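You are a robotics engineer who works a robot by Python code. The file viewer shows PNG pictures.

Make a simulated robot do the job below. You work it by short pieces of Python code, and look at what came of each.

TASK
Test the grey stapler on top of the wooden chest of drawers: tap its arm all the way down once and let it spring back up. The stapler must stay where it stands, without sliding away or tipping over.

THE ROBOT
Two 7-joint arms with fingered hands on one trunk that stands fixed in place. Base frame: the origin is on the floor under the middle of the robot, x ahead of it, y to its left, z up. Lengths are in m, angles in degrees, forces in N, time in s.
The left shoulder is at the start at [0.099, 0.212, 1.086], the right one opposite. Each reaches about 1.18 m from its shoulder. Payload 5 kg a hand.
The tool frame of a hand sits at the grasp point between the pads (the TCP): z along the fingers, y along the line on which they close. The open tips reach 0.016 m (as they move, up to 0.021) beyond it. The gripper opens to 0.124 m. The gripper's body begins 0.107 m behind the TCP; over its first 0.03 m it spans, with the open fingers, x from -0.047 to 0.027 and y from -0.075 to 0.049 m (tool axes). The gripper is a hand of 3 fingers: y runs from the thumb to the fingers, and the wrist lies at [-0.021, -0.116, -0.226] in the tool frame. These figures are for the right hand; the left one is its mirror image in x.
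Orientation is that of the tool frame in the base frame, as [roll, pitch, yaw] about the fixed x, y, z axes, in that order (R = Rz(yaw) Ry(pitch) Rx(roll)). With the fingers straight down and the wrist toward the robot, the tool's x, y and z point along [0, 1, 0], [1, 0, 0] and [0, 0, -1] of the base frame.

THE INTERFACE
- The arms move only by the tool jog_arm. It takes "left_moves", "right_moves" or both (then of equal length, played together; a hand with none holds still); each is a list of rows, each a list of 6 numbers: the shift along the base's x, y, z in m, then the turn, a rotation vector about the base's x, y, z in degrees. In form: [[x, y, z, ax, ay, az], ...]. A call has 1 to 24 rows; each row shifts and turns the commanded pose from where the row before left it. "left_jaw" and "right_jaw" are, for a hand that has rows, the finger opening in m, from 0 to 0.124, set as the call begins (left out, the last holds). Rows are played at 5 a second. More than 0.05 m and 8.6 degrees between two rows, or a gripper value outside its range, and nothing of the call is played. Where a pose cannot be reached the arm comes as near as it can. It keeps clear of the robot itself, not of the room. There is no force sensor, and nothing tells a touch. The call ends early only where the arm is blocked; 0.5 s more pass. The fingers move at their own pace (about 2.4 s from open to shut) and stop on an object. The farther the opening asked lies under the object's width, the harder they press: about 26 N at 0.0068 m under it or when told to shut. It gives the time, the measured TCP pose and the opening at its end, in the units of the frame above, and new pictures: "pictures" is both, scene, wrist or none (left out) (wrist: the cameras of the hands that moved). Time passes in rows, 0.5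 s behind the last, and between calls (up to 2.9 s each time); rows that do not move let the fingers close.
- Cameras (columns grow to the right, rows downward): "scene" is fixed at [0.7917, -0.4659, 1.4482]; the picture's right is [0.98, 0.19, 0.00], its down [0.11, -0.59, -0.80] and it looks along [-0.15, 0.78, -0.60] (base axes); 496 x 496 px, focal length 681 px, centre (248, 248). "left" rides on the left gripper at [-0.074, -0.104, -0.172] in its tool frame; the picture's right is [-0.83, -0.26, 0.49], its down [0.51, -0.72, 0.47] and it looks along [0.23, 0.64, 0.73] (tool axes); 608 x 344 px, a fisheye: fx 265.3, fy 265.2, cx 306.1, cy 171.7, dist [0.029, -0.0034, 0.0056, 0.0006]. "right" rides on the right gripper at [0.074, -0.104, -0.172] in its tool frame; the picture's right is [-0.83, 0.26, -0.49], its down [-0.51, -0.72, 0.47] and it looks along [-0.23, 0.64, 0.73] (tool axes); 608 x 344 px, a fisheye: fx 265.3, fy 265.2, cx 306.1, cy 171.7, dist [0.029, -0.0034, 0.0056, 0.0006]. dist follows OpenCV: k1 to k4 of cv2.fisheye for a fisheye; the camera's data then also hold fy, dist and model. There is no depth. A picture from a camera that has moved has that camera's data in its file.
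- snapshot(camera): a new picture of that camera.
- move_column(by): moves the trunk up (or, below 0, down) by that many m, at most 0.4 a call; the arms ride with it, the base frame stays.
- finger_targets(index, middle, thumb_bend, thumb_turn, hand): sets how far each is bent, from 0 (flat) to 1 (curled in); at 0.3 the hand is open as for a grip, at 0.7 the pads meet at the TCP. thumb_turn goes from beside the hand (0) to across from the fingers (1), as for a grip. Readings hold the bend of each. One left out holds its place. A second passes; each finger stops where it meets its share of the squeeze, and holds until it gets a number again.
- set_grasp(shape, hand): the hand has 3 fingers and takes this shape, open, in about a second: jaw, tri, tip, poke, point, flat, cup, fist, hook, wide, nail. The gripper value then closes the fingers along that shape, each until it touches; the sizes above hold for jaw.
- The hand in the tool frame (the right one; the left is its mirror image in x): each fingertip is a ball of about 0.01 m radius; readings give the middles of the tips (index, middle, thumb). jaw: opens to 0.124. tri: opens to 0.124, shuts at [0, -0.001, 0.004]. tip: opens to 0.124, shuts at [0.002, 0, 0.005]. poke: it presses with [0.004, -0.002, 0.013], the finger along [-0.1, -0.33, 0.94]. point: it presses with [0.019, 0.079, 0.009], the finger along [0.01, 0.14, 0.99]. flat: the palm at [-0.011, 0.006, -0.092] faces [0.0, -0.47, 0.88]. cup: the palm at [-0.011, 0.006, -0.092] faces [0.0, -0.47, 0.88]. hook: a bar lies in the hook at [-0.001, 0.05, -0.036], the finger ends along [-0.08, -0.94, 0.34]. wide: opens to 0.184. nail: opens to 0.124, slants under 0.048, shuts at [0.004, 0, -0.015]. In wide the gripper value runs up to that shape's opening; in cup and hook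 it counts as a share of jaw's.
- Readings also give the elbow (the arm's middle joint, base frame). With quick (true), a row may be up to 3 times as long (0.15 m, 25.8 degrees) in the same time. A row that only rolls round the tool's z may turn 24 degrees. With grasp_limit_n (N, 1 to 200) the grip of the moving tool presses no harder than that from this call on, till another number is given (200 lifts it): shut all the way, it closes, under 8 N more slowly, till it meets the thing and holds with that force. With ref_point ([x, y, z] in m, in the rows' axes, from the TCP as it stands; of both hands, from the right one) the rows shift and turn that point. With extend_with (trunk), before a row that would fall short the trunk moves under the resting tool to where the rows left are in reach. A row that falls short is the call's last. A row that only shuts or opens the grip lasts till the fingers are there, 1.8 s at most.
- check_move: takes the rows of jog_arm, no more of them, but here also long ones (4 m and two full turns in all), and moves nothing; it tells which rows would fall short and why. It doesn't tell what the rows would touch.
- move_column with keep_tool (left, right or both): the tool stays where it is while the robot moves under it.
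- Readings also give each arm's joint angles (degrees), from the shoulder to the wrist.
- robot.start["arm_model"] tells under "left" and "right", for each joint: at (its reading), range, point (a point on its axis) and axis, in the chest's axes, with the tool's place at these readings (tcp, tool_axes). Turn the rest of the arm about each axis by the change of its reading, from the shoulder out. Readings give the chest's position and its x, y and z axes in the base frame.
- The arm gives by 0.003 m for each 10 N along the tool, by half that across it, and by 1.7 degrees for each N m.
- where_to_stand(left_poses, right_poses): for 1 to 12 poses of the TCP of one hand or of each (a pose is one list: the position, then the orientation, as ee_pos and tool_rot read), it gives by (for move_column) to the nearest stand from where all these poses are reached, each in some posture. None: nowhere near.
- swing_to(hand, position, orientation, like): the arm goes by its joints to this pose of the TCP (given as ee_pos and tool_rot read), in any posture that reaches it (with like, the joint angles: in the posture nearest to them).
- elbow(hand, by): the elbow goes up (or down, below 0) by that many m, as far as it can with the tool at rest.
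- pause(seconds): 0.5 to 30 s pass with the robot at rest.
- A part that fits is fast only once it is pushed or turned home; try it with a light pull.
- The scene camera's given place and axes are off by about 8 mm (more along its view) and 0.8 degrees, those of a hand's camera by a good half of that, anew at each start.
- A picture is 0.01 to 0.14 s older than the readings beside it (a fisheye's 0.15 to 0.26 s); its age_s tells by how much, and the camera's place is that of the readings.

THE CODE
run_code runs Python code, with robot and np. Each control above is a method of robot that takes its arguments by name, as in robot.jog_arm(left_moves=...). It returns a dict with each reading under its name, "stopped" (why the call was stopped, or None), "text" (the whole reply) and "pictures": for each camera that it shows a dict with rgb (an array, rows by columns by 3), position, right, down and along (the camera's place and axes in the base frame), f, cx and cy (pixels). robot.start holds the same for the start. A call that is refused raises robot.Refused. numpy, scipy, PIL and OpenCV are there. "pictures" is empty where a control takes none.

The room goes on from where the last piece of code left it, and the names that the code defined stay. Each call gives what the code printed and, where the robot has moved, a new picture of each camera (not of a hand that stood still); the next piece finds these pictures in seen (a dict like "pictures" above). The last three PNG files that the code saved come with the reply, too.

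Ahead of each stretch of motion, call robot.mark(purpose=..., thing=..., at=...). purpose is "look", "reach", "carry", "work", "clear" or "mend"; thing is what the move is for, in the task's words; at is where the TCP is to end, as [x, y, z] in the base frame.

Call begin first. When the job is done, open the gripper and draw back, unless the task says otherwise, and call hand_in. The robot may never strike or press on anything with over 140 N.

Request:
begin()

```text
The code runs in /workdir/runs/start0.
clock: 0.0
left_ee_pos: [0.6415, 0.4382, 1.0757]
left_tool_rot: [180.0, 0.1, 90.0]
left_width: 0.1237
left_shape: jaw
left_bend: [0.3, 0.3, 0.3, 0.97]
left_fingertips: [[-0.0095, 0.0711, 0.0035], [0.0158, 0.0714, 0.005], [-0.0001, -0.0724, 0.0019]]
left_joint angles: [87.4, 67.5, -11.4, 117.7, 72.1, -103.2, 30.7]
left_elbow: [0.2695, 0.6539, 0.9931]
right_ee_pos: [0.5858, -0.133, 1.066]
right_tool_rot: [179.9, 0.0, 90.0]
right_width: 0.1236
right_shape: jaw
right_bend: [0.3, 0.3, 0.3, 0.97]
right_fingertips: [[0.0089, 0.0706, 0.0035], [-0.0166, 0.0715, 0.0049], [-0.0008, -0.0714, 0.0024]]
right_joint angles: [117.8, 44.9, -47.4, 133.9, 71.2, -115.2, 72.9]
right_elbow: [0.4547, -0.5313, 1.057]
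trunk travel left (down, up): [-0.275, 0.288]
chest position: [0.0816, -0.0002, 1.0993]
chest axes: [[0.8074, 0.0, -0.59], [0.0, 1.0, 0.0], [0.59, 0.0, 0.8074]]
at 0 s; pictures: scene, right, left
```

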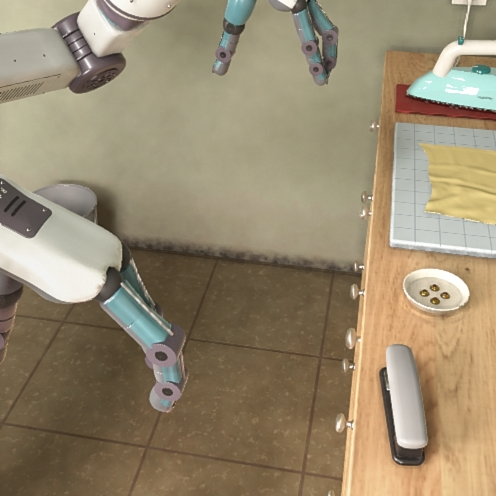

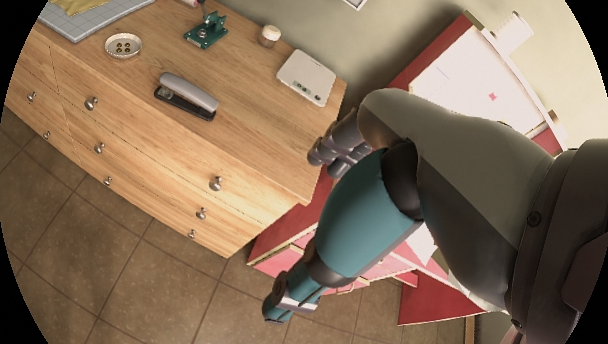

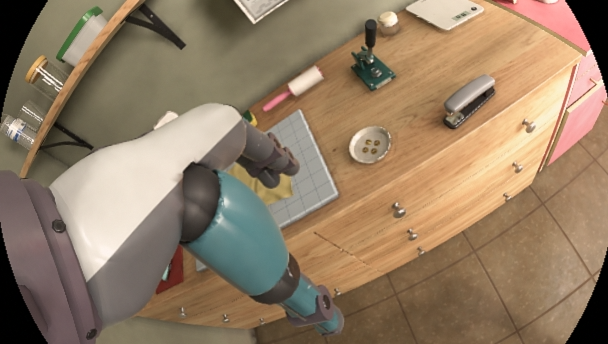

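```python
import numpy as np, cv2
from PIL import Image
S=robot.start
print(S.keys())
P=S['pictures']
for k,v in P.items():
    print(k,{a:(b if a!='rgb' else b.shape) for a,b in v.items()})
def crop(p,box,s,name):
    im=Image.fromarray(p['rgb']).crop(box); im=im.resize((im.width*s,im.height*s),Image.BICUBIC); im.save(name)
crop(P['scene'],(340,320,460,490),6,'a.png')
crop(P['right'],(140,55,240,135),10,'b.png')
crop(P['left'],(425,60,515,140),10,'c.png')
print(S['arm_model'])
```

```text
dict_keys(['stopped', 'text', 'clock', 'left_ee_pos', 'left_tool_rot', 'left_width', 'left_shape', 'left_bend', 'left_fingertips', 'left_joint angles', 'left_elbow', 'right_ee_pos', 'right_tool_rot', 'right_width', 'right_shape', 'right_bend', 'right_fingertips', 'right_joint angles', 'right_elbow', 'trunk travel left (down, up)', 'chest position', 'chest axes', 'pictures', 'arm_model'])
scene {'position': array([ 0.7917, -0.4659,  1.4482]), 'right': array([0.9822, 0.1876, 0.    ]), 'down': array([ 0.1133, -0.5934, -0.7969]), 'along': array([-0.1495,  0.7828, -0.6041]), 'f': 681.4, 'cx': 248.0, 'cy': 248.0, 'age_s': 0.095, 'rgb': (496, 496, 3)}
right {'position': array([ 0.4822, -0.0597,  1.2366]), 'right': array([ 0.2605, -0.8301,  0.4931]), 'down': array([-0.7212, -0.5069, -0.4721]), 'along': array([ 0.6418, -0.2326, -0.7307]), 'f': 265.3, 'cx': 306.1, 'cy': 171.7, 'fy': 265.2, 'dist': array([ 0.029 , -0.0034,  0.0056,  0.0006]), 'model': 'fisheye', 'age_s': 0.168, 'rgb': (344, 608, 3)}
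left {'position': array([0.5372, 0.364 , 1.2472]), 'right': array([-0.262 , -0.8303, -0.4918]), 'down': array([-0.7218,  0.5068, -0.4713]), 'along': array([ 0.6407,  0.2315, -0.7321]), 'f': 265.3, 'cx': 306.1, 'cy': 171.7, 'fy': 265.2, 'dist': array([ 0.029 , -0.0034,  0.0056,  0.0006]), 'model': 'fisheye', 'age_s': 0.172, 'rgb': (344, 608, 3)}
{'left': {'at': [87.38, 67.52, -11.43, 117.71, 72.13, -103.21, 30.69], 'range': [[-66.0, 170.0], [-23.0, 147.0], [-147.0, 147.0], [2.0, 144.0], [-164.0, 164.0], [-115.0, 115.0], [-172.0, 172.0]], 'point': [[0.02, 0.1279, 0.0], [0.02, 0.2117, 0.0], [0.0748, 0.3443, -0.0025], [0.2109, 0.6511, 0.0265], [0.2302, 0.609, 0.1648], [0.2374, 0.4598, 0.4253], [0.2901, 0.4598, 0.4093]], 'axis': [[0.0, -1.0, 0.0], [0.0457, 0.0, 0.999], [-0.382, -0.924, 0.0175], [0.8957, -0.3748, -0.2393], [-0.024, 0.4967, -0.8676], [-0.1478, -0.8601, -0.4883], [-0.9571, -0.0001, 0.2898]], 'slides': [False, False, False, False, False, False, False], 'tcp': [0.464, 0.4385, 0.3115], 'tool_axes': [[-0.0002, 1.0, -0.0002], [0.8074, 0.0003, 0.5899], [0.5899, -0.0001, -0.8074]]}, 'right': {'at': [117.75, 44.92, -47.42, 133.89, 71.18, -115.16, 72.87], 'range': [[-66.0, 170.0], [-23.0, 147.0], [-147.0, 147.0], [2.0, 144.0], [-164.0, 164.0], [-115.0, 115.0], [-172.0, 172.0]], 'point': [[0.02, -0.128, 0.0], [0.02, -0.2117, 0.0], [0.1099, -0.3131, 0.0473], [0.325, -0.5308, 0.1879], [0.2982, -0.4139, 0.2707], [0.1992, -0.154, 0.3841], [0.2518, -0.154, 0.3682]], 'axis': [[0.0, -1.0, 0.0], [0.4656, 0.0, -0.885], [0.6266, -0.7062, 0.3297], [-0.7657, -0.479, 0.4292], [-0.3298, 0.8653, 0.3775], [0.2758, -0.2941, 0.9151], [0.9574, -0.0006, -0.2887]], 'slides': [False, False, False, False, False, False, False], 'tcp': [0.4259, -0.1328, 0.2706], 'tool_axes': [[0.0005, 1.0, -0.0006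], [0.8068, 0.0, 0.5909], [0.5909, -0.0007, -0.8068]]}}
at 0 s; pictures: a.png, b.png, c.png
```

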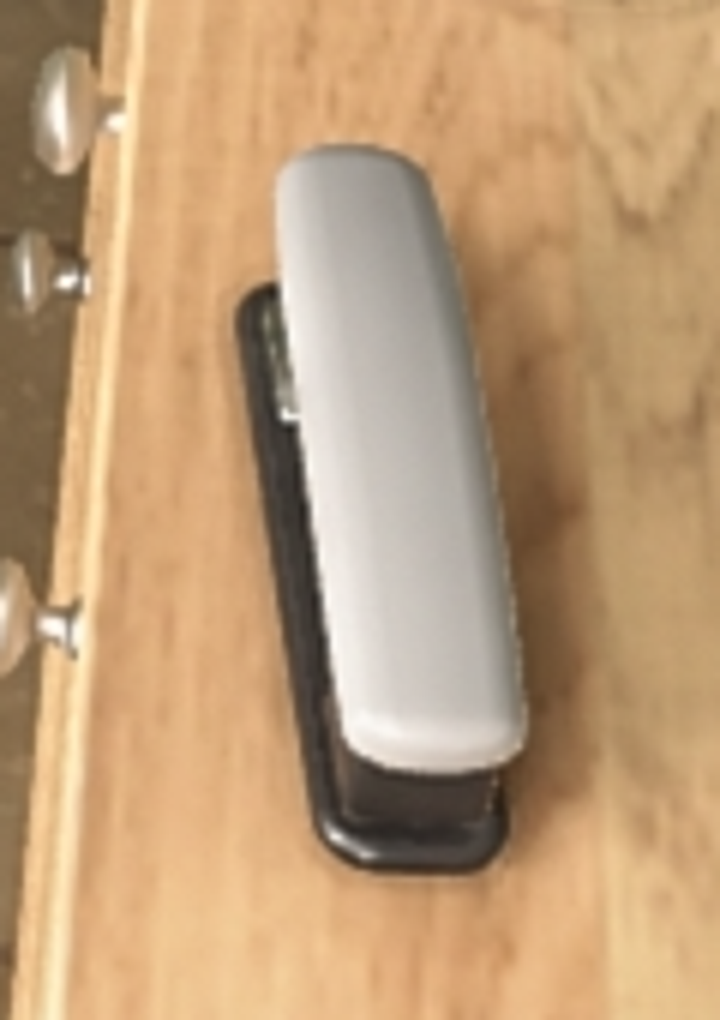

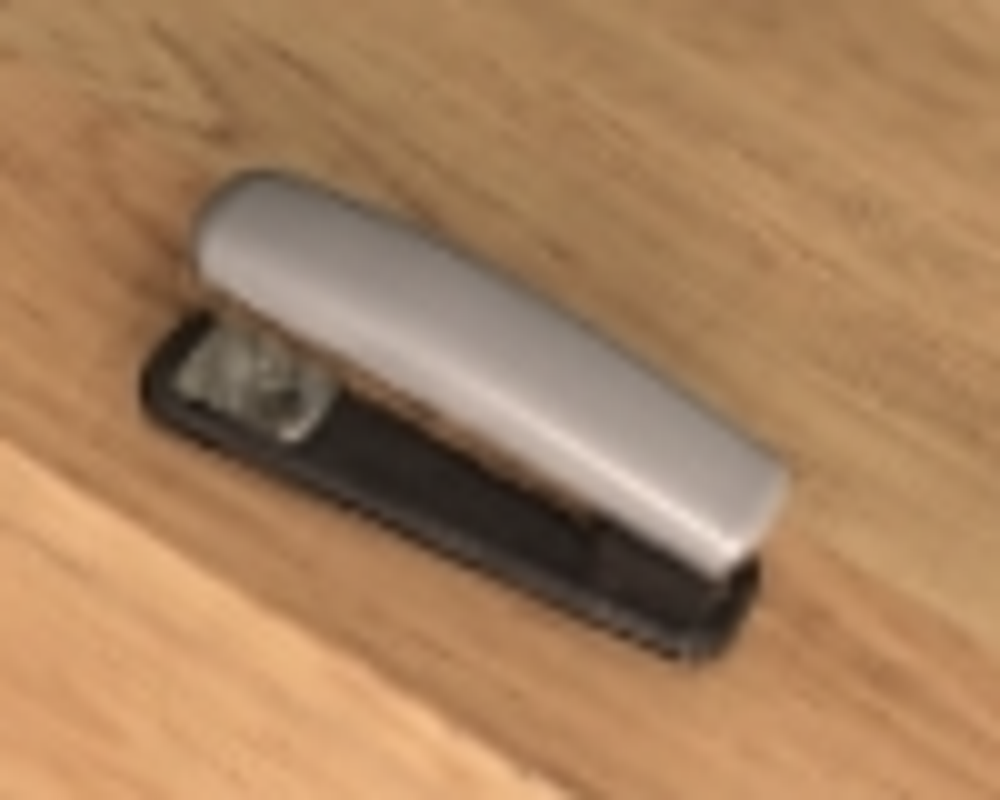

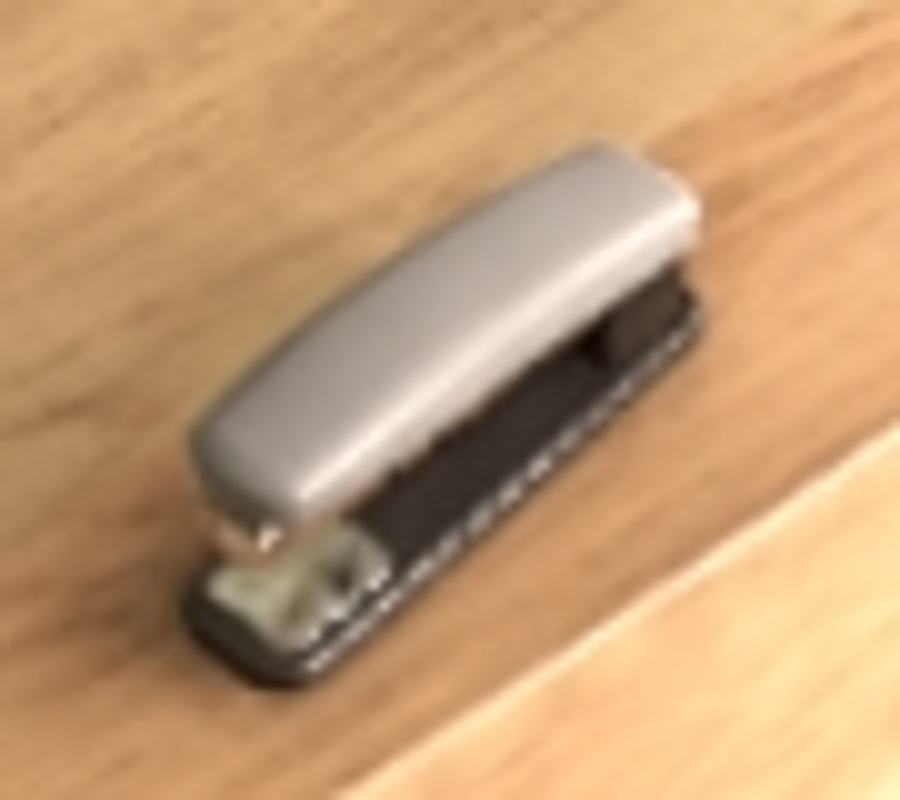

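```python
def ray(p,u,v):
    if p.get('model')=='fisheye':
        K=np.array([[p['f'],0,p['cx']],[0,p['fy'],p['cy']],[0,0,1]])
        x,y=cv2.fisheye.undistortPoints(np.array([[[u,v]]],float),K,np.array(p['dist'],float))[0,0]
    else:
        x,y=(u-p['cx'])/p['f'],(v-p['cy'])/p['f']
    d=x*np.array(p['right'])+y*np.array(p['down'])+np.array(p['along'])
    return np.array(p['position']),d/np.linalg.norm(d)
def proj(p,X):
    X=np.atleast_2d(X)-p['position']
    c=np.stack([X@p['right'],X@p['down'],X@p['along']],1)
    if p.get('model')=='fisheye':
        r=np.hypot(c[:,0],c[:,1]); th=np.arctan2(r,c[:,2]); k=p['dist']
        td=th*(1+k[0]*th**2+k[1]*th**4+k[2]*th**6+k[3]*th**8)
        return np.stack([p['cx']+p['f']*td*c[:,0]/r,p['cy']+p['fy']*td*c[:,1]/r],1)
    return np.stack([p['cx']+p['f']*c[:,0]/c[:,2],p['cy']+p['f']*c[:,1]/c[:,2]],1)
def tri(obs):
    A=np.zeros((3,3));b=np.zeros(3)
    for p,(u,v) in obs:
        o,d=ray(p,u,v);M=np.eye(3)-np.outer(d,d);A+=M;b+=M@o
    X=np.linalg.solve(A,b)
    return X.round(4),[ (proj(p,X)[0]-uv).round(1).tolist() for p,uv in obs]
def onz(p,u,v,z):
    o,d=ray(p,u,v);return (o+d*(z-o[2])/d[2]).round(4)
crop(P['scene'],(330,230,490,370),6,'a.png')
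crop(P['right'],(20,0,180,140),6,'b.png')
crop(P['left'],(290,100,450,260),6,'c.png')
sc,R,L=P['scene'],P['right'],P['left']
print('anvil',tri([(R,(165.2,92.8)),(L,(454.3,118.2))]))
print('head top',tri([(sc,(398.5,347)),(R,(164,76)),(L,(450,107))]))
print('rear top',tri([(sc,(412,440)),(R,(214.5,106)),(L,(489,78))]))
```

```text
anvil (array([0.8543, 0.1647, 0.7889]), [[-0.8, 0.9], [-0.5, -1.1]])
head top (array([0.8601, 0.1733, 0.8267]), [[-3.2, -1.6], [1.0, 2.1], [-2.7, -1.5]])
rear top (array([0.8799, 0.0456, 0.8098]), [[-3.0, -2.3], [1.7, 1.5], [-2.1, -0.3]])
at 0 s; pictures: a.png, b.png, c.png
```

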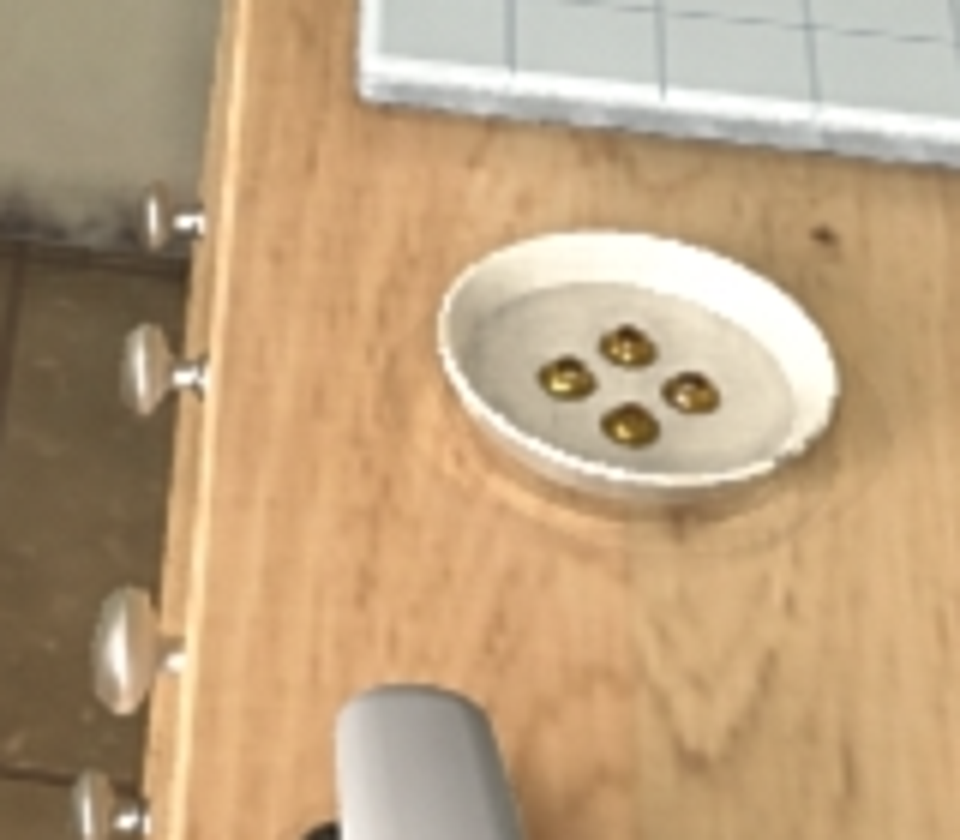

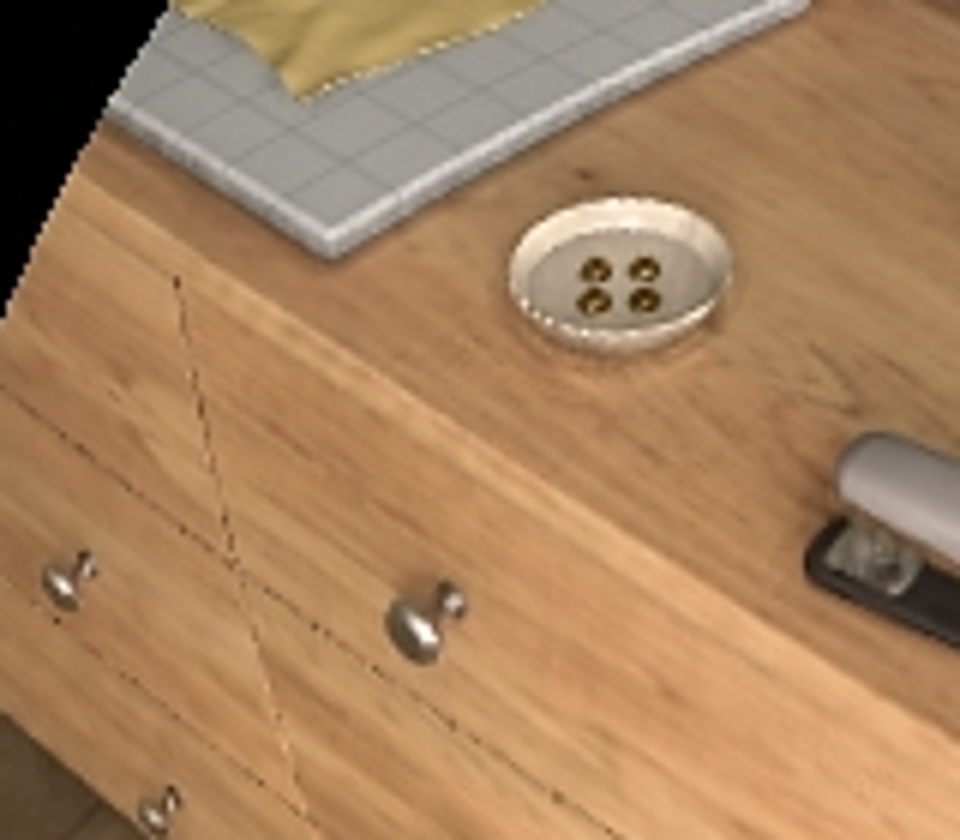

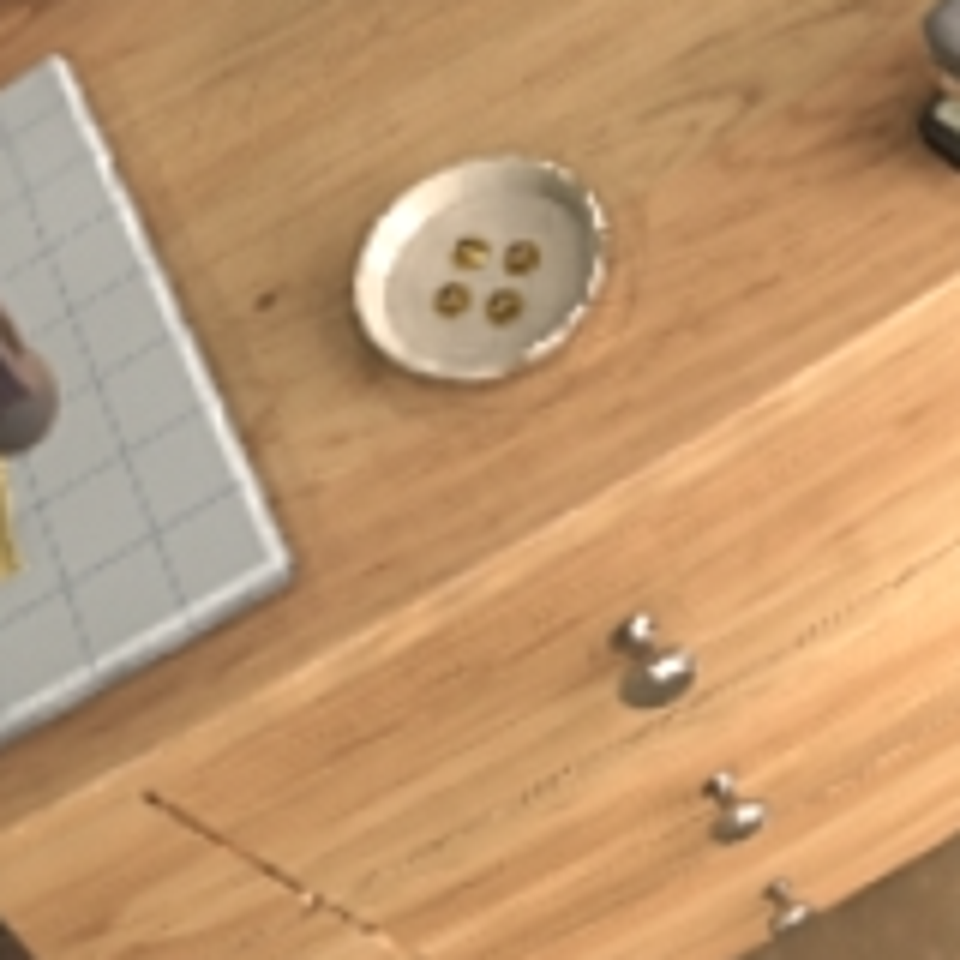

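```python
from scipy.optimize import least_squares
from scipy.spatial.transform import Rotation as Rot
def cs(x,y): return (330+x/6-.5,230+y/6-.5)
def cr(x,y): return (20+x/6-.5,y/6-.5)
def cl(x,y): return (290+x/6-.5,100+y/6-.5)
pts={
'b-x':dict(scene=cs(567,377),right=cr(594,302),left=cl(503,305)),
'b+y':dict(scene=cs(628,345),right=cr(596,269),left=cl(452,299)),
'b+x':dict(scene=cs(691,391),right=cr(645,268),left=cl(471,253)),
'b-y':dict(scene=cs(629,424),right=cr(644,300),left=cl(520,257)),
'knot':dict(scene=cs(823,236),right=cr(586,175),left=cl(265,301)),
'knob':dict(scene=cs(127,650),right=cr(413,629),left=cl(657,677)),
'mat':dict(scene=cs(362,100),right=cr(330,258),left=cl(290,577)),
}
for k,o in pts.items(): print(k,tri([(P[c],uv) for c,uv in o.items()]))
# top-down rectifications
def rect(p,z,x0=.75,x1=1.2,y0=-.25,y1=.45,res=.001):
    xs=np.arange(x1,x0,-res);ys=np.arange(y1,y0,-res)
    X,Y=np.meshgrid(xs,ys,indexing='ij')
    uv=proj(p,np.stack([X.ravel(),Y.ravel(),np.full(X.size,z)],1)).astype(np.float32)
    return cv2.remap(p['rgb'],uv[:,0].reshape(X.shape),uv[:,1].reshape(X.shape),cv2.INTER_CUBIC)
Image.fromarray(np.vstack([rect(p,.778) for p in (sc,R,L)])).save('a.png')
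crop(P['right'],(150,0,360,260),4,'b.png')
crop(P['left'],(340,0,608,210),4,'c.png')
```

```text
b-x (array([0.9037, 0.3521, 0.7762]), [[-1.6, -2.7], [1.5, 2.1], [-1.7, -0.5]])
b+y (array([0.919 , 0.3672, 0.7767]), [[-1.6, -2.8], [1.3, 2.3], [-1.8, -0.7]])
b+x (array([0.934 , 0.3518, 0.7766]), [[-1.7, -2.7], [1.2, 2.4], [-1.8, -0.8]])
b-y (array([0.9188, 0.3368, 0.7763]), [[-1.5, -2.8], [1.4, 2.2], [-1.6, -0.5]])
knot (array([0.9735, 0.4319, 0.7692]), [[-0.9, -2.7], [0.9, 2.1], [-1.2, -0.6]])
knob (array([0.8034, 0.3725, 0.6437]), [[-1.8, -3.2], [1.9, 2.4], [-2.0, -0.7]])
mat (array([0.8509, 0.4678, 0.7717]), [[-1.2, -3.2], [1.3, 2.7], [-1.6, -0.9]])
at 0 s; pictures: a.png, b.png, c.png
```

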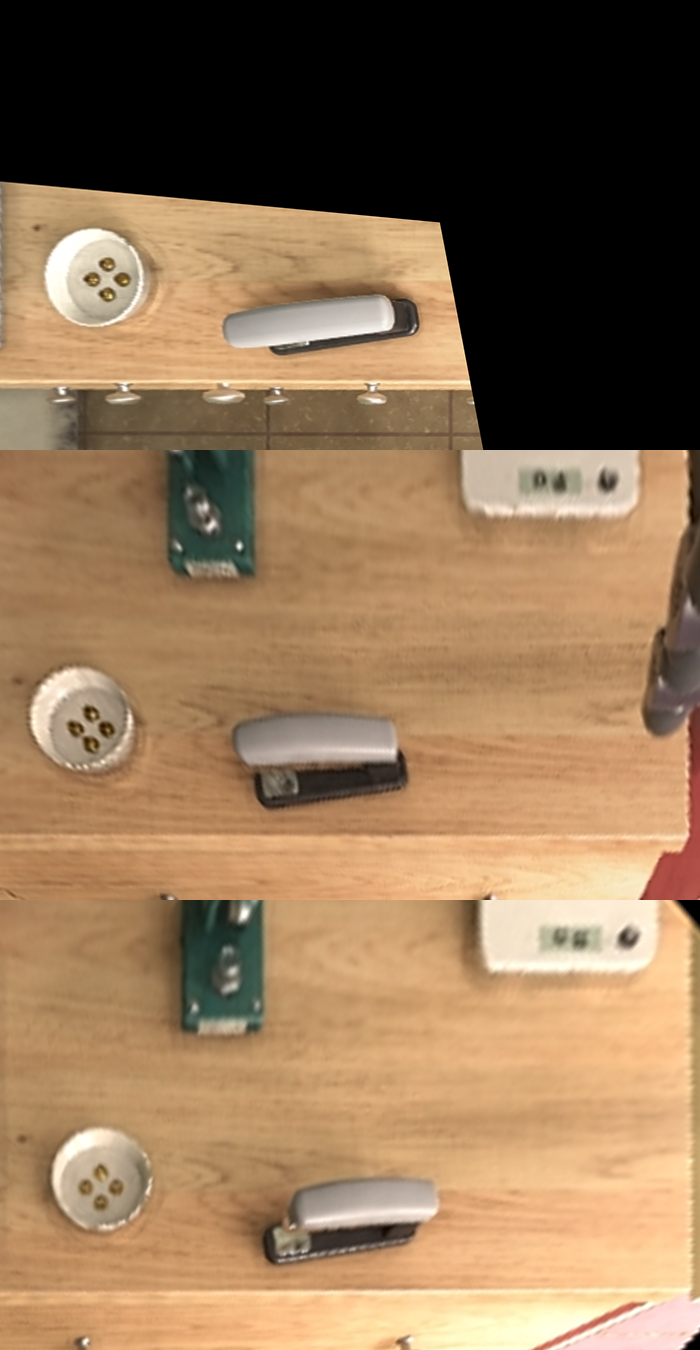

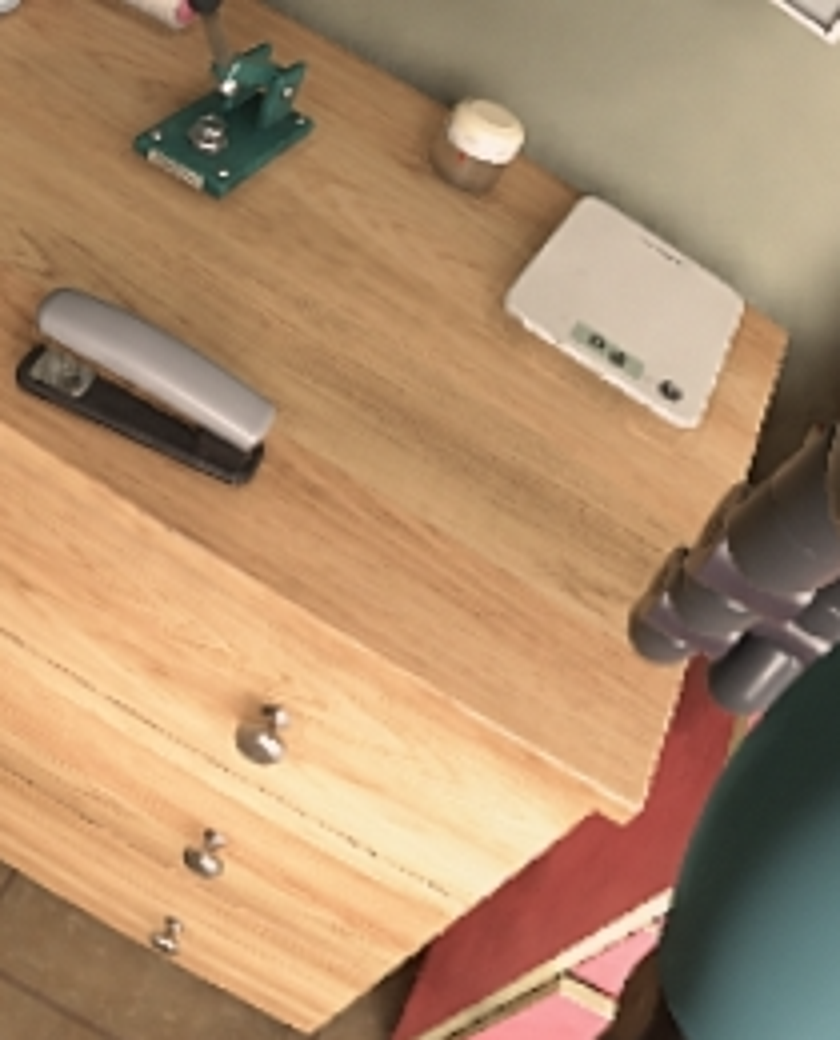

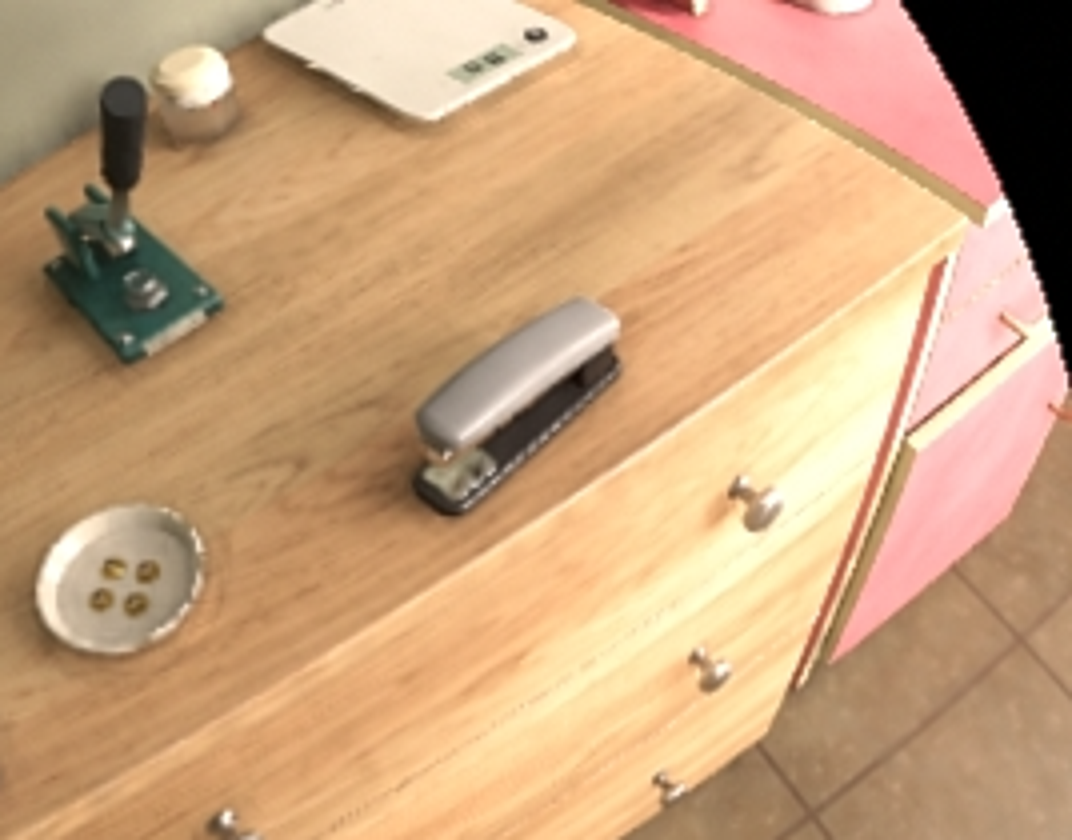

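```python
def cr2(x,y): return (150+x/4-.5,y/4-.5)
def cl2(x,y): return (340+x/4-.5,y/4-.5)
pts.update({
'k1':dict(right=cr2(260,742),left=cl2(762,510)),
'k2':dict(right=cr2(203,861),left=cl2(713,675)),
'k3':dict(right=cr2(166,940),left=cl2(672,790)),
's1':dict(right=cr2(157,135),left=cl2(127,339)),
's2':dict(right=cr2(223,174),left=cl2(203,293)),
'sb':dict(right=cr2(670,389),left=cl2(536,35)),
})
for k in ['k1','k2','k3','s1','s2','sb']:
    X,e=tri([(P[c],uv) for c,uv in pts[k].items()]);print(k,X,e,proj(sc,X).round(1))
def tips(r,h):
    Rm=Rot.from_euler('xyz',r[h+'_tool_rot'],degrees=True).as_matrix()
    return np.array(r[h+'_ee_pos'])+np.array(r[h+'_fingertips'])@Rm.T
def show(p,box,s,name,Xs=(),lines=()):
    im=np.array(Image.fromarray(p['rgb']).crop(box).resize(((box[2]-box[0])*s,(box[3]-box[1])*s),Image.BICUBIC))
    f=lambda X:((proj(p,X)-box[:2]+.5)*s)
    for X in Xs:
        u=f(X)[0];cv2.drawMarker(im,tuple(int(round(a)) for a in u),(255,0,0),cv2.MARKER_CROSS,12,1)
    for l in lines:
        cv2.polylines(im,[np.round(f(np.array(l))).astype(np.int32)],False,(0,255,0),1)
    if name: Image.fromarray(im).save(name)
    return im
show(sc,(200,0,350,100),6,'a.png',tips(S,'left'))
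show(sc,(120,320,220,420),8,'b.png',tips(S,'right'))
show(R,(240,100,400,340),4,'c.png',tips(S,'right'))
print(proj(sc,tips(S,'left')),proj(sc,tips(S,'right')))
```

```text
k1 [ 0.7961 -0.0355  0.6597] [[-0.5, 0.6], [-0.4, -0.7]] [[319.3 561.2]]
k2 [ 0.7967 -0.0352  0.4455] [[-0.2, 0.3], [-0.2, -0.3]] [[310.  641.5]]
k3 [ 0.7967 -0.0342  0.2176] [[-0.1, 0.1], [-0.1, -0.1]] [[302.2 705.2]]
s1 [1.0762 0.2594 0.7959] [[-0.7, 0.8], [-0.5, -1.0]] [[556.  338.2]]
s2 [1.0752 0.1999 0.7961] [[-0.6, 0.7], [-0.4, -0.8]] [[562.9 370.3]]
sb [ 1.1315 -0.1506  0.8031] [[-0.3, 0.4], [-0.2, -0.4]] [[705.1 673.2]]
[[313.38992483  73.74578735]
 [315.55839403  67.74361396]
 [213.44184632  62.48926595]] [[158.01622773 364.61235586]
 [149.26577416 391.3037296 ]
 [-20.12262972 347.69026761]]
at 0 s; pictures: a.png, b.png, c.png
```

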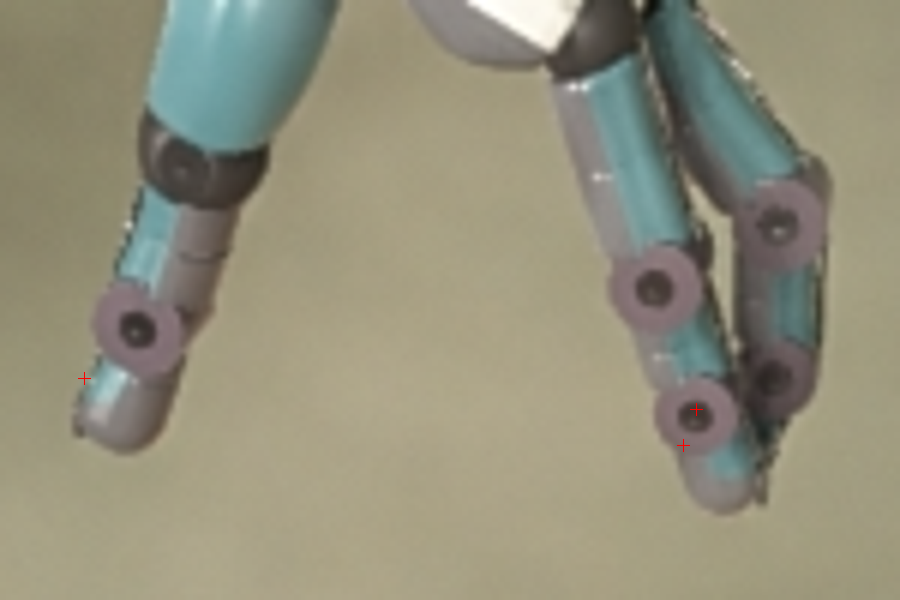

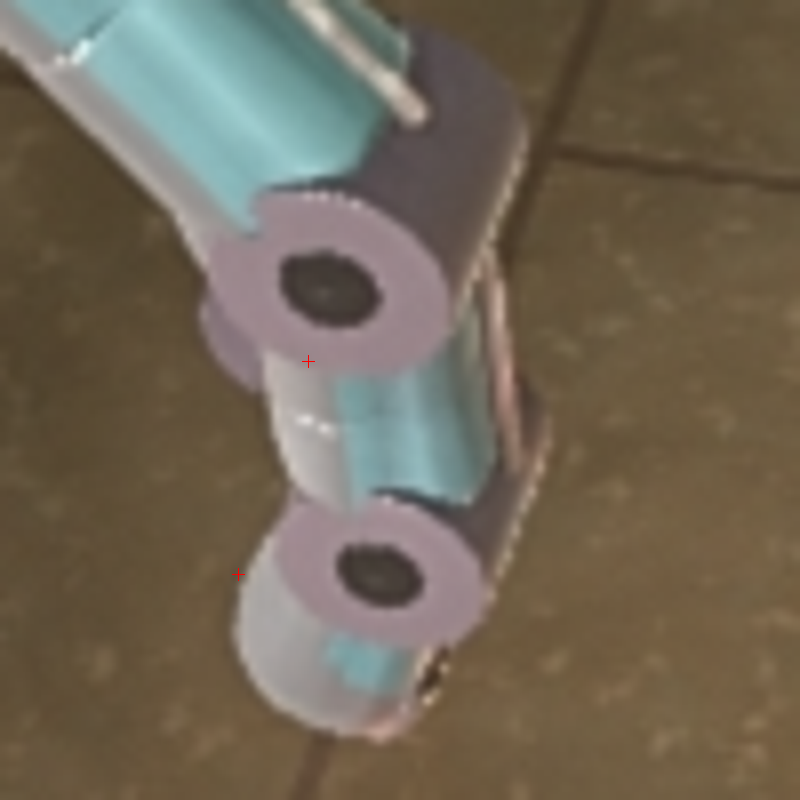

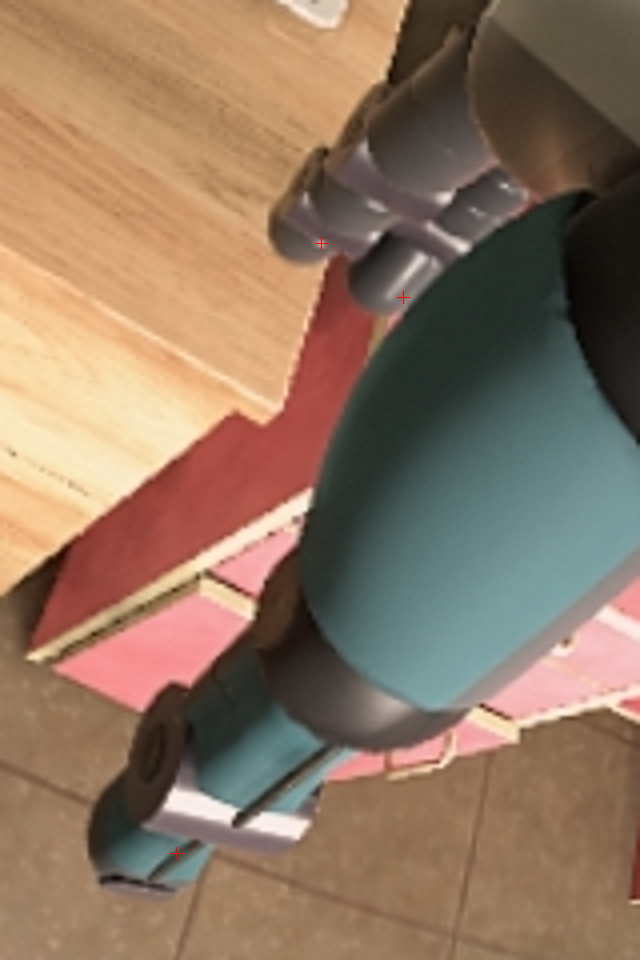

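```python
show(L,(240,130,320,200),10,'a.png',tips(S,'left'))
show(R,(290,120,370,190),10,'b.png',tips(S,'right'))
```

```text
at 0 s; pictures: a.png, b.png
```

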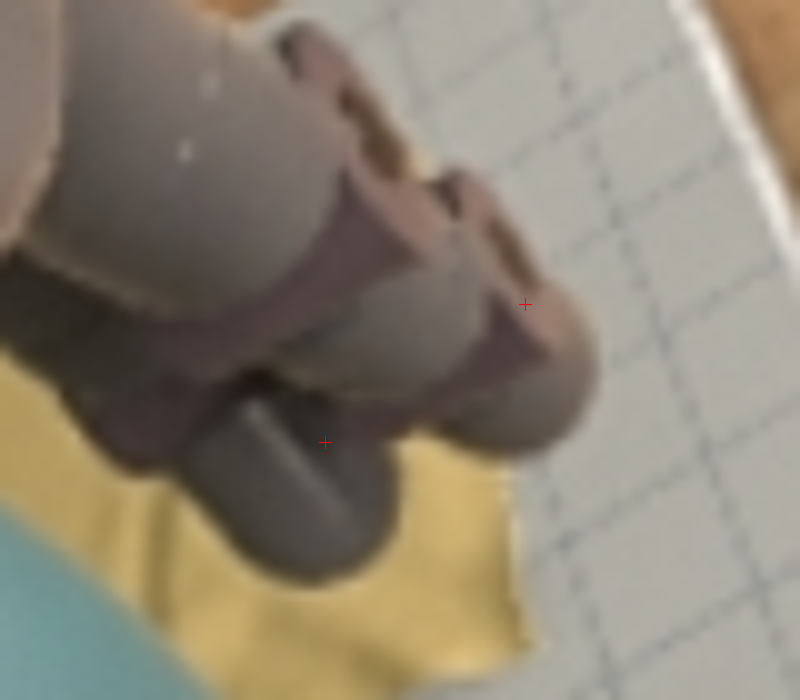

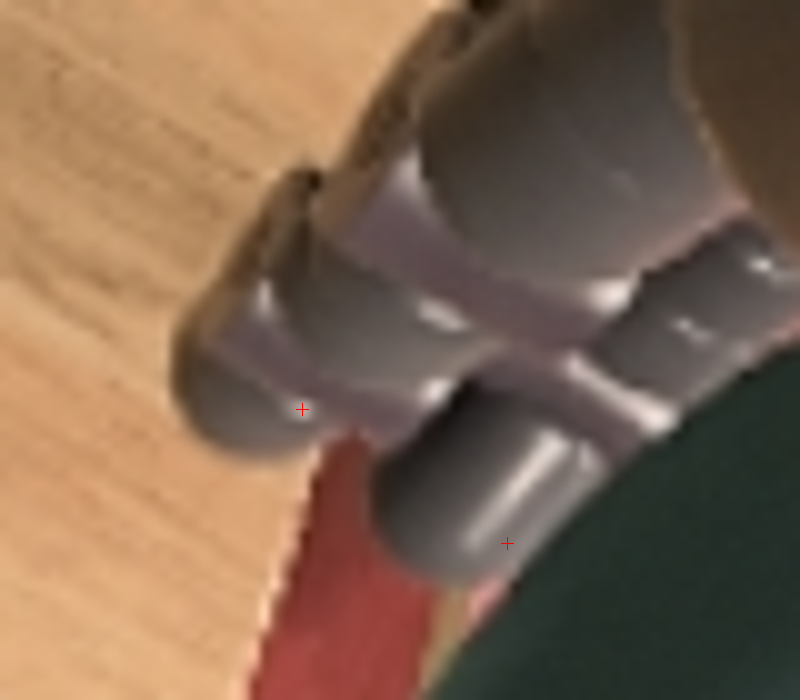

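```python
tl,tr=tips(S,'left'),tips(S,'right')
known=[('scene',tl[2],(220.3,68.2)),('scene',tl[0],(319.8,78.8)),('scene',tr[1],(162.5,398.2)),
('left',tl[0],(240+50.5-.5,130+36.5-.5)),('left',tl[1],(240+30.5-.5,130+49.3-.5)),
('right',tr[0],(290+26.5-.5,120+37-.5)),('right',tr[1],(290+46.3-.5,120+49.3-.5))]
def adj(p,d):
    q=dict(p);A=np.stack([p['right'],p['down'],p['along']],1)
    q['position']=p['position']+A@d[:3]
    B=A@Rot.from_rotvec(np.radians(d[3:])).as_matrix()
    q['right'],q['down'],q['along']=B.T
    return q
names=list(pts);cams=['scene','right','left']
X0=np.array([tri([(P[c],uv) for c,uv in pts[k].items()])[0] for k in names])
sig={'scene':[.006,.006,.01,.6,.6,.6],'right':[.0035,.0035,.005,.35,.35,.35],'left':[.0035,.0035,.005,.35,.35,.35]}
def res(v):
    C={c:adj(P[c],v[6*i:6*i+6]) for i,c in enumerate(cams)};X=v[18:].reshape(-1,3);r=[]
    for i,c in enumerate(cams): r+=list(v[6*i:6*i+6]/sig[c])
    for k,x in zip(names,X):
        for c,uv in pts[k].items(): r+=list((proj(C[c],x)[0]-uv)/(.8 if k[0]=='k' or k=='mat' else .4))
    for c,x,uv in known: r+=list((proj(C[c],x)[0]-uv)/1.0)
    return np.array(r)
s=least_squares(res,np.r_[np.zeros(18),X0.ravel()],x_scale='jac')
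D={c:s.x[6*i:6*i+6] for i,c in enumerate(cams)}
print(s.cost,{c:d.round(4) for c,d in D.items()})
cov=np.linalg.inv(s.jac.T@s.jac);sd=np.sqrt(np.diag(cov))
for k,x,e in zip(names,s.x[18:].reshape(-1,3),sd[18:].reshape(-1,3)): print(k,x.round(4),e.round(4))
print(s.fun[18:].round(1))
C={c:adj(P[c],D[c]) for c in cams}
print('anvil',tri([(C['right'],(165.2,92.8)),(C['left'],(454.3,118.2))]))
print('head top',tri([(C['scene'],(398.5,347)),(C['right'],(164,76)),(C['left'],(450,107))]))
print('rear top',tri([(C['scene'],(412,440)),(C['right'],(214.5,106)),(C['left'],(489,78))]))
```

```text
6.6744792126370145 {'scene': array([-0.009 , -0.0023, -0.0007,  0.3046, -0.0347,  0.0927]), 'right': array([ 0.0027,  0.0036, -0.0007, -0.1518,  0.2489, -0.1361]), 'left': array([ 0.0013, -0.0048, -0.0022,  0.0636,  0.2073,  0.1328])}
b-x [0.895  0.3436 0.786 ] [0.002  0.0018 0.0025]
b+y [0.9101 0.3585 0.7865] [0.0021 0.0019 0.0025]
b+x [0.9249 0.3434 0.7863] [0.0022 0.0019 0.0026]
b-y [0.9098 0.3286 0.786 ] [0.0021 0.0018 0.0025]
knot [0.9632 0.4218 0.7797] [0.0026 0.0028 0.0033]
knob [0.7962 0.3634 0.6553] [0.0023 0.0026 0.0039]
mat [0.8429 0.4573 0.7821] [0.0021 0.0026 0.0031]
k1 [ 0.7953 -0.0432  0.6594] [0.0038 0.0023 0.0061]
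k2 [ 0.7962 -0.044   0.4431] [0.0046 0.0031 0.0096]
k3 [ 0.7966 -0.0441  0.2117] [0.0057 0.004  0.0149]
s1 [1.077  0.2526 0.795 ] [0.0039 0.0022 0.0036]
s2 [1.0757 0.1928 0.7956] [0.0039 0.002  0.0036]
sb [ 1.1304 -0.1581  0.8043] [0.0065 0.0026 0.005 ]
[ 0.   0.   0.3 -0.5  0.2  0.4 -0.1  0.1 -0.   0.1 -0.2 -0.1 -0.2  0.2
 -0.1  0.2 -0.5 -0.5  0.2 -0.2  0.1 -0.2  0.4  0.5  0.2  0.  -0.4 -0.2
  0.4  0.1  0.  -0.3  0.4  0.5 -0.1  0.1  0.3 -0.3 -0.1  0.3  0.3  0.1
 -0.1  0.2 -0.1 -0.2  0.  -0.   0.   0.   0.1 -0.1  0.1  0.1 -0.2  0.3
 -0.1 -0.3 -0.   0.  -0.  -0.   0.1 -0.1  0.1  0.2 -0.3 -0.   0.1  0.5
 -0.3 -0.1 -0.2 -0.7  0.1  0.1 -0.3 -0.5  0.4  0.8]
anvil (array([0.8546, 0.158 , 0.7882]), [[-0.1, 0.1], [-0.1, -0.2]])
head top (array([0.8522, 0.1678, 0.8351]), [[-1.0, 1.1], [-0.5, -0.1], [-0.6, -0.8]])
rear top (array([0.8715, 0.0416, 0.8185]), [[-0.7, 0.1], [0.3, -0.4], [-0.2, 0.3]])
at 0 s; pictures: none, as the robot has not moved
```

```python
def rg(p,z,x0=.81,x1=.92,y0=0,y1=.21,res=.00033333):
    im=rect(p,z,x0,x1,y0,y1,res).copy()
    for x in np.arange(x0,x1,.01):
        r=int(round((x1-x)/res));cv2.line(im,(0,r),(8,r),(0,0,255),1);cv2.putText(im,'%.2f'%x,(10,r+3),0,.3,(0,0,255))
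        for y in np.arange(y0,y1,.01): cv2.circle(im,(int(round((y1-y)/res)),r),1,(0,0,255),-1)
    for y in np.arange(y0,y1,.02): cv2.putText(im,'%.2f'%y,(int(round((y1-y)/res))-10,10),0,.3,(0,0,255))
    return im
Image.fromarray(np.vstack([rg(C[c],.785) for c in cams])).save('a.png')
Image.fromarray(np.vstack([rg(C[c],.832) for c in cams])).save('b.png')
```

```text
at 0 s; pictures: a.png, b.png
```

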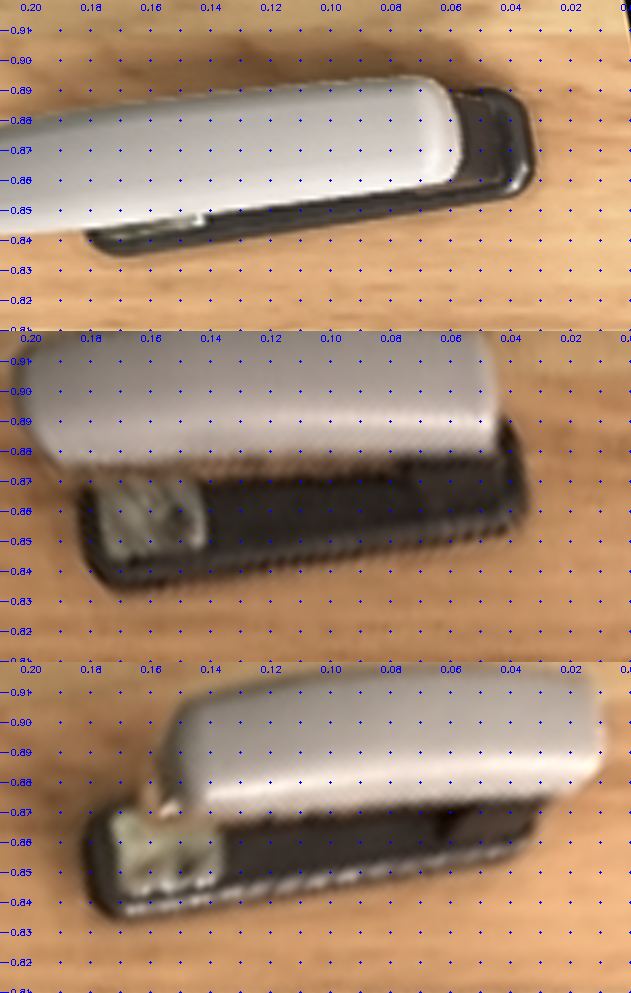

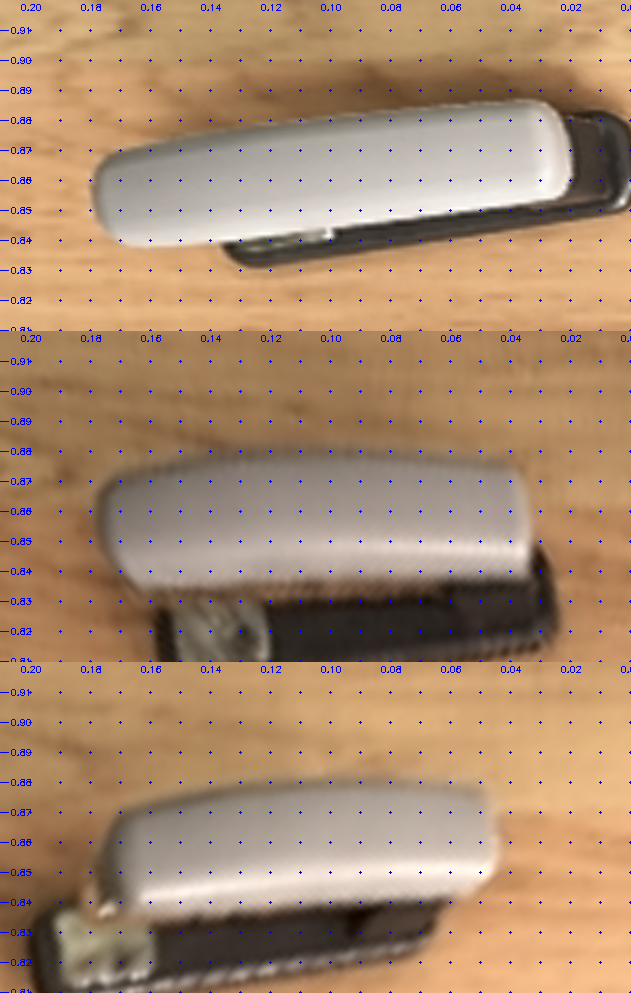

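```python
def Rof(r,h='left'): return Rot.from_euler('xyz',r[h+'_tool_rot'],degrees=True)
R0=Rof(S); Rt=Rot.from_rotvec([0,np.radians(-19.3),0])*Rot.from_euler('xyz',[180,0,90],degrees=True)
poke=np.array([-.004,-.002,.013])
print(Rt.apply([.1,-.33,.94]))
hover=np.array([.857,.148,.875])-Rt.apply(poke)
p0=np.array(S['left_ee_pos'])
def path(p0,p1,rv,n,lift=0):
    t=np.linspace(0,1,n+1);s=t*t*(3-2*t)
    pp=p0+np.outer(s,p1-p0);pp[:,2]+=lift*4*s*(1-s)
    return np.hstack([np.diff(pp,axis=0),np.outer(np.diff(s),rv)]).tolist()
rv=(Rt*R0.inv()).as_rotvec(degrees=True)
rows=path(p0,hover,rv,14,.035)
print(hover,np.linalg.norm(np.array(rows)[:,:3],axis=1).round(3))
print(robot.check_move(left_moves=rows+[[0,.005,-.075,0,0,0]])['text'])
```

```text
[-7.70784872e-04  1.00000000e-01 -9.96242644e-01]
[0.85459091 0.152      0.88793044] [0.005 0.015 0.023 0.03  0.035 0.039 0.042 0.044 0.043 0.041 0.037 0.029
 0.02  0.007]
every row is in reach
left fingertips at the last pose, as now bent (base frame): [[0.923, 0.148, 0.833], [0.923, 0.173, 0.832], [0.787, 0.157, 0.787]]
at 0 s; pictures: scene
```

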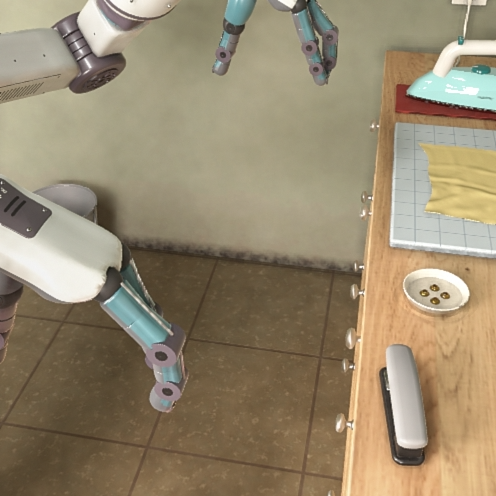

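```python
robot.mark(purpose='reach',thing='arm of the grey stapler',at=hover.round(4).tolist())
r=robot.set_grasp(shape='poke',hand='left')
print(r['text'])
r1=robot.jog_arm(left_moves=rows,pictures='both')
print(r1['text'])
print(tips(r1,'left'))
```

```text
clock: 1.6
left_ee_pos: [0.6413, 0.4384, 1.0759]
left_tool_rot: [180.0, 0.1, 90.0]
left_width: 0.0
left_shape: poke
left_bend: [0.69, 0.92, 1.0, 0.9]
left_fingertips: [[-0.0042, 0.0054, 0.0037], [0.0126, -0.0037, -0.054], [-0.0165, 0.0003, -0.0422]]
left_joint angles: [87.3, 67.6, -11.4, 117.7, 72.1, -103.2, 30.7]
left_elbow: [0.2698, 0.6521, 0.9954]
right_ee_pos: [0.5857, -0.133, 1.0661]
right_tool_rot: [179.9, 0.0, 90.0]
right_width: 0.1236
right_shape: jaw
right_bend: [0.3, 0.3, 0.3, 0.97]
right_fingertips: [[0.0089, 0.0706, 0.0035], [-0.0166, 0.0715, 0.0049], [-0.0008, -0.0714, 0.0024]]
right_joint angles: [117.7, 44.9, -47.4, 133.9, 71.2, -115.2, 72.9]
right_elbow: [0.4547, -0.5313, 1.057]
trunk travel left (down, up): [-0.275, 0.288]
chest position: [0.0815, -0.0002, 1.0993]
chest axes: [[0.8074, 0.0, -0.5899], [0.0, 1.0, 0.0], [0.5899, 0.0, 0.8074]]
clock: 4.8
left_ee_pos: [0.8546, 0.1497, 0.8921]
left_tool_rot: [161.0, -0.1, 90.2]
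left_width: 0.0
left_shape: poke
left_bend: [0.71, 0.93, 1.0, 1.0]
left_fingertips: [[-0.0054, 0.0003, 0.0044], [0.0132, -0.0044, -0.0558], [-0.0082, -0.0053, -0.0491]]
left_joint angles: [87.1, 35.9, -41.2, 112.0, 22.4, -83.6, 46.0]
left_elbow: [0.4246, 0.4719, 0.8566]
right_ee_pos: [0.5858, -0.1331, 1.0661]
right_tool_rot: [179.9, 0.1, 90.0]
right_width: 0.1236
right_shape: jaw
right_bend: [0.3, 0.3, 0.3, 0.97]
right_fingertips: [[0.0089, 0.0706, 0.0035], [-0.0166, 0.0715, 0.0049], [-0.0008, -0.0714, 0.0024]]
right_joint angles: [117.6, 45.0, -47.5, 133.9, 71.1, -115.1, 72.9]
right_elbow: [0.4543, -0.5334, 1.0619]
left joints allow a turn about the tool's z of: [220.0, -50.0]
trunk travel left (down, up): [-0.275, 0.288]
chest position: [0.0825, -0.0003, 1.0991]
chest axes: [[0.8079, 0.0, -0.5893], [0.0, 1.0, 0.0001], [0.5893, 0.0, 0.8079]]
[[0.85633497 0.14431312 0.88802797]
 [0.83222739 0.16273238 0.9434504 ]
 [0.83363238 0.14134876 0.93678507]]
at 5 s; pictures: scene, left
```

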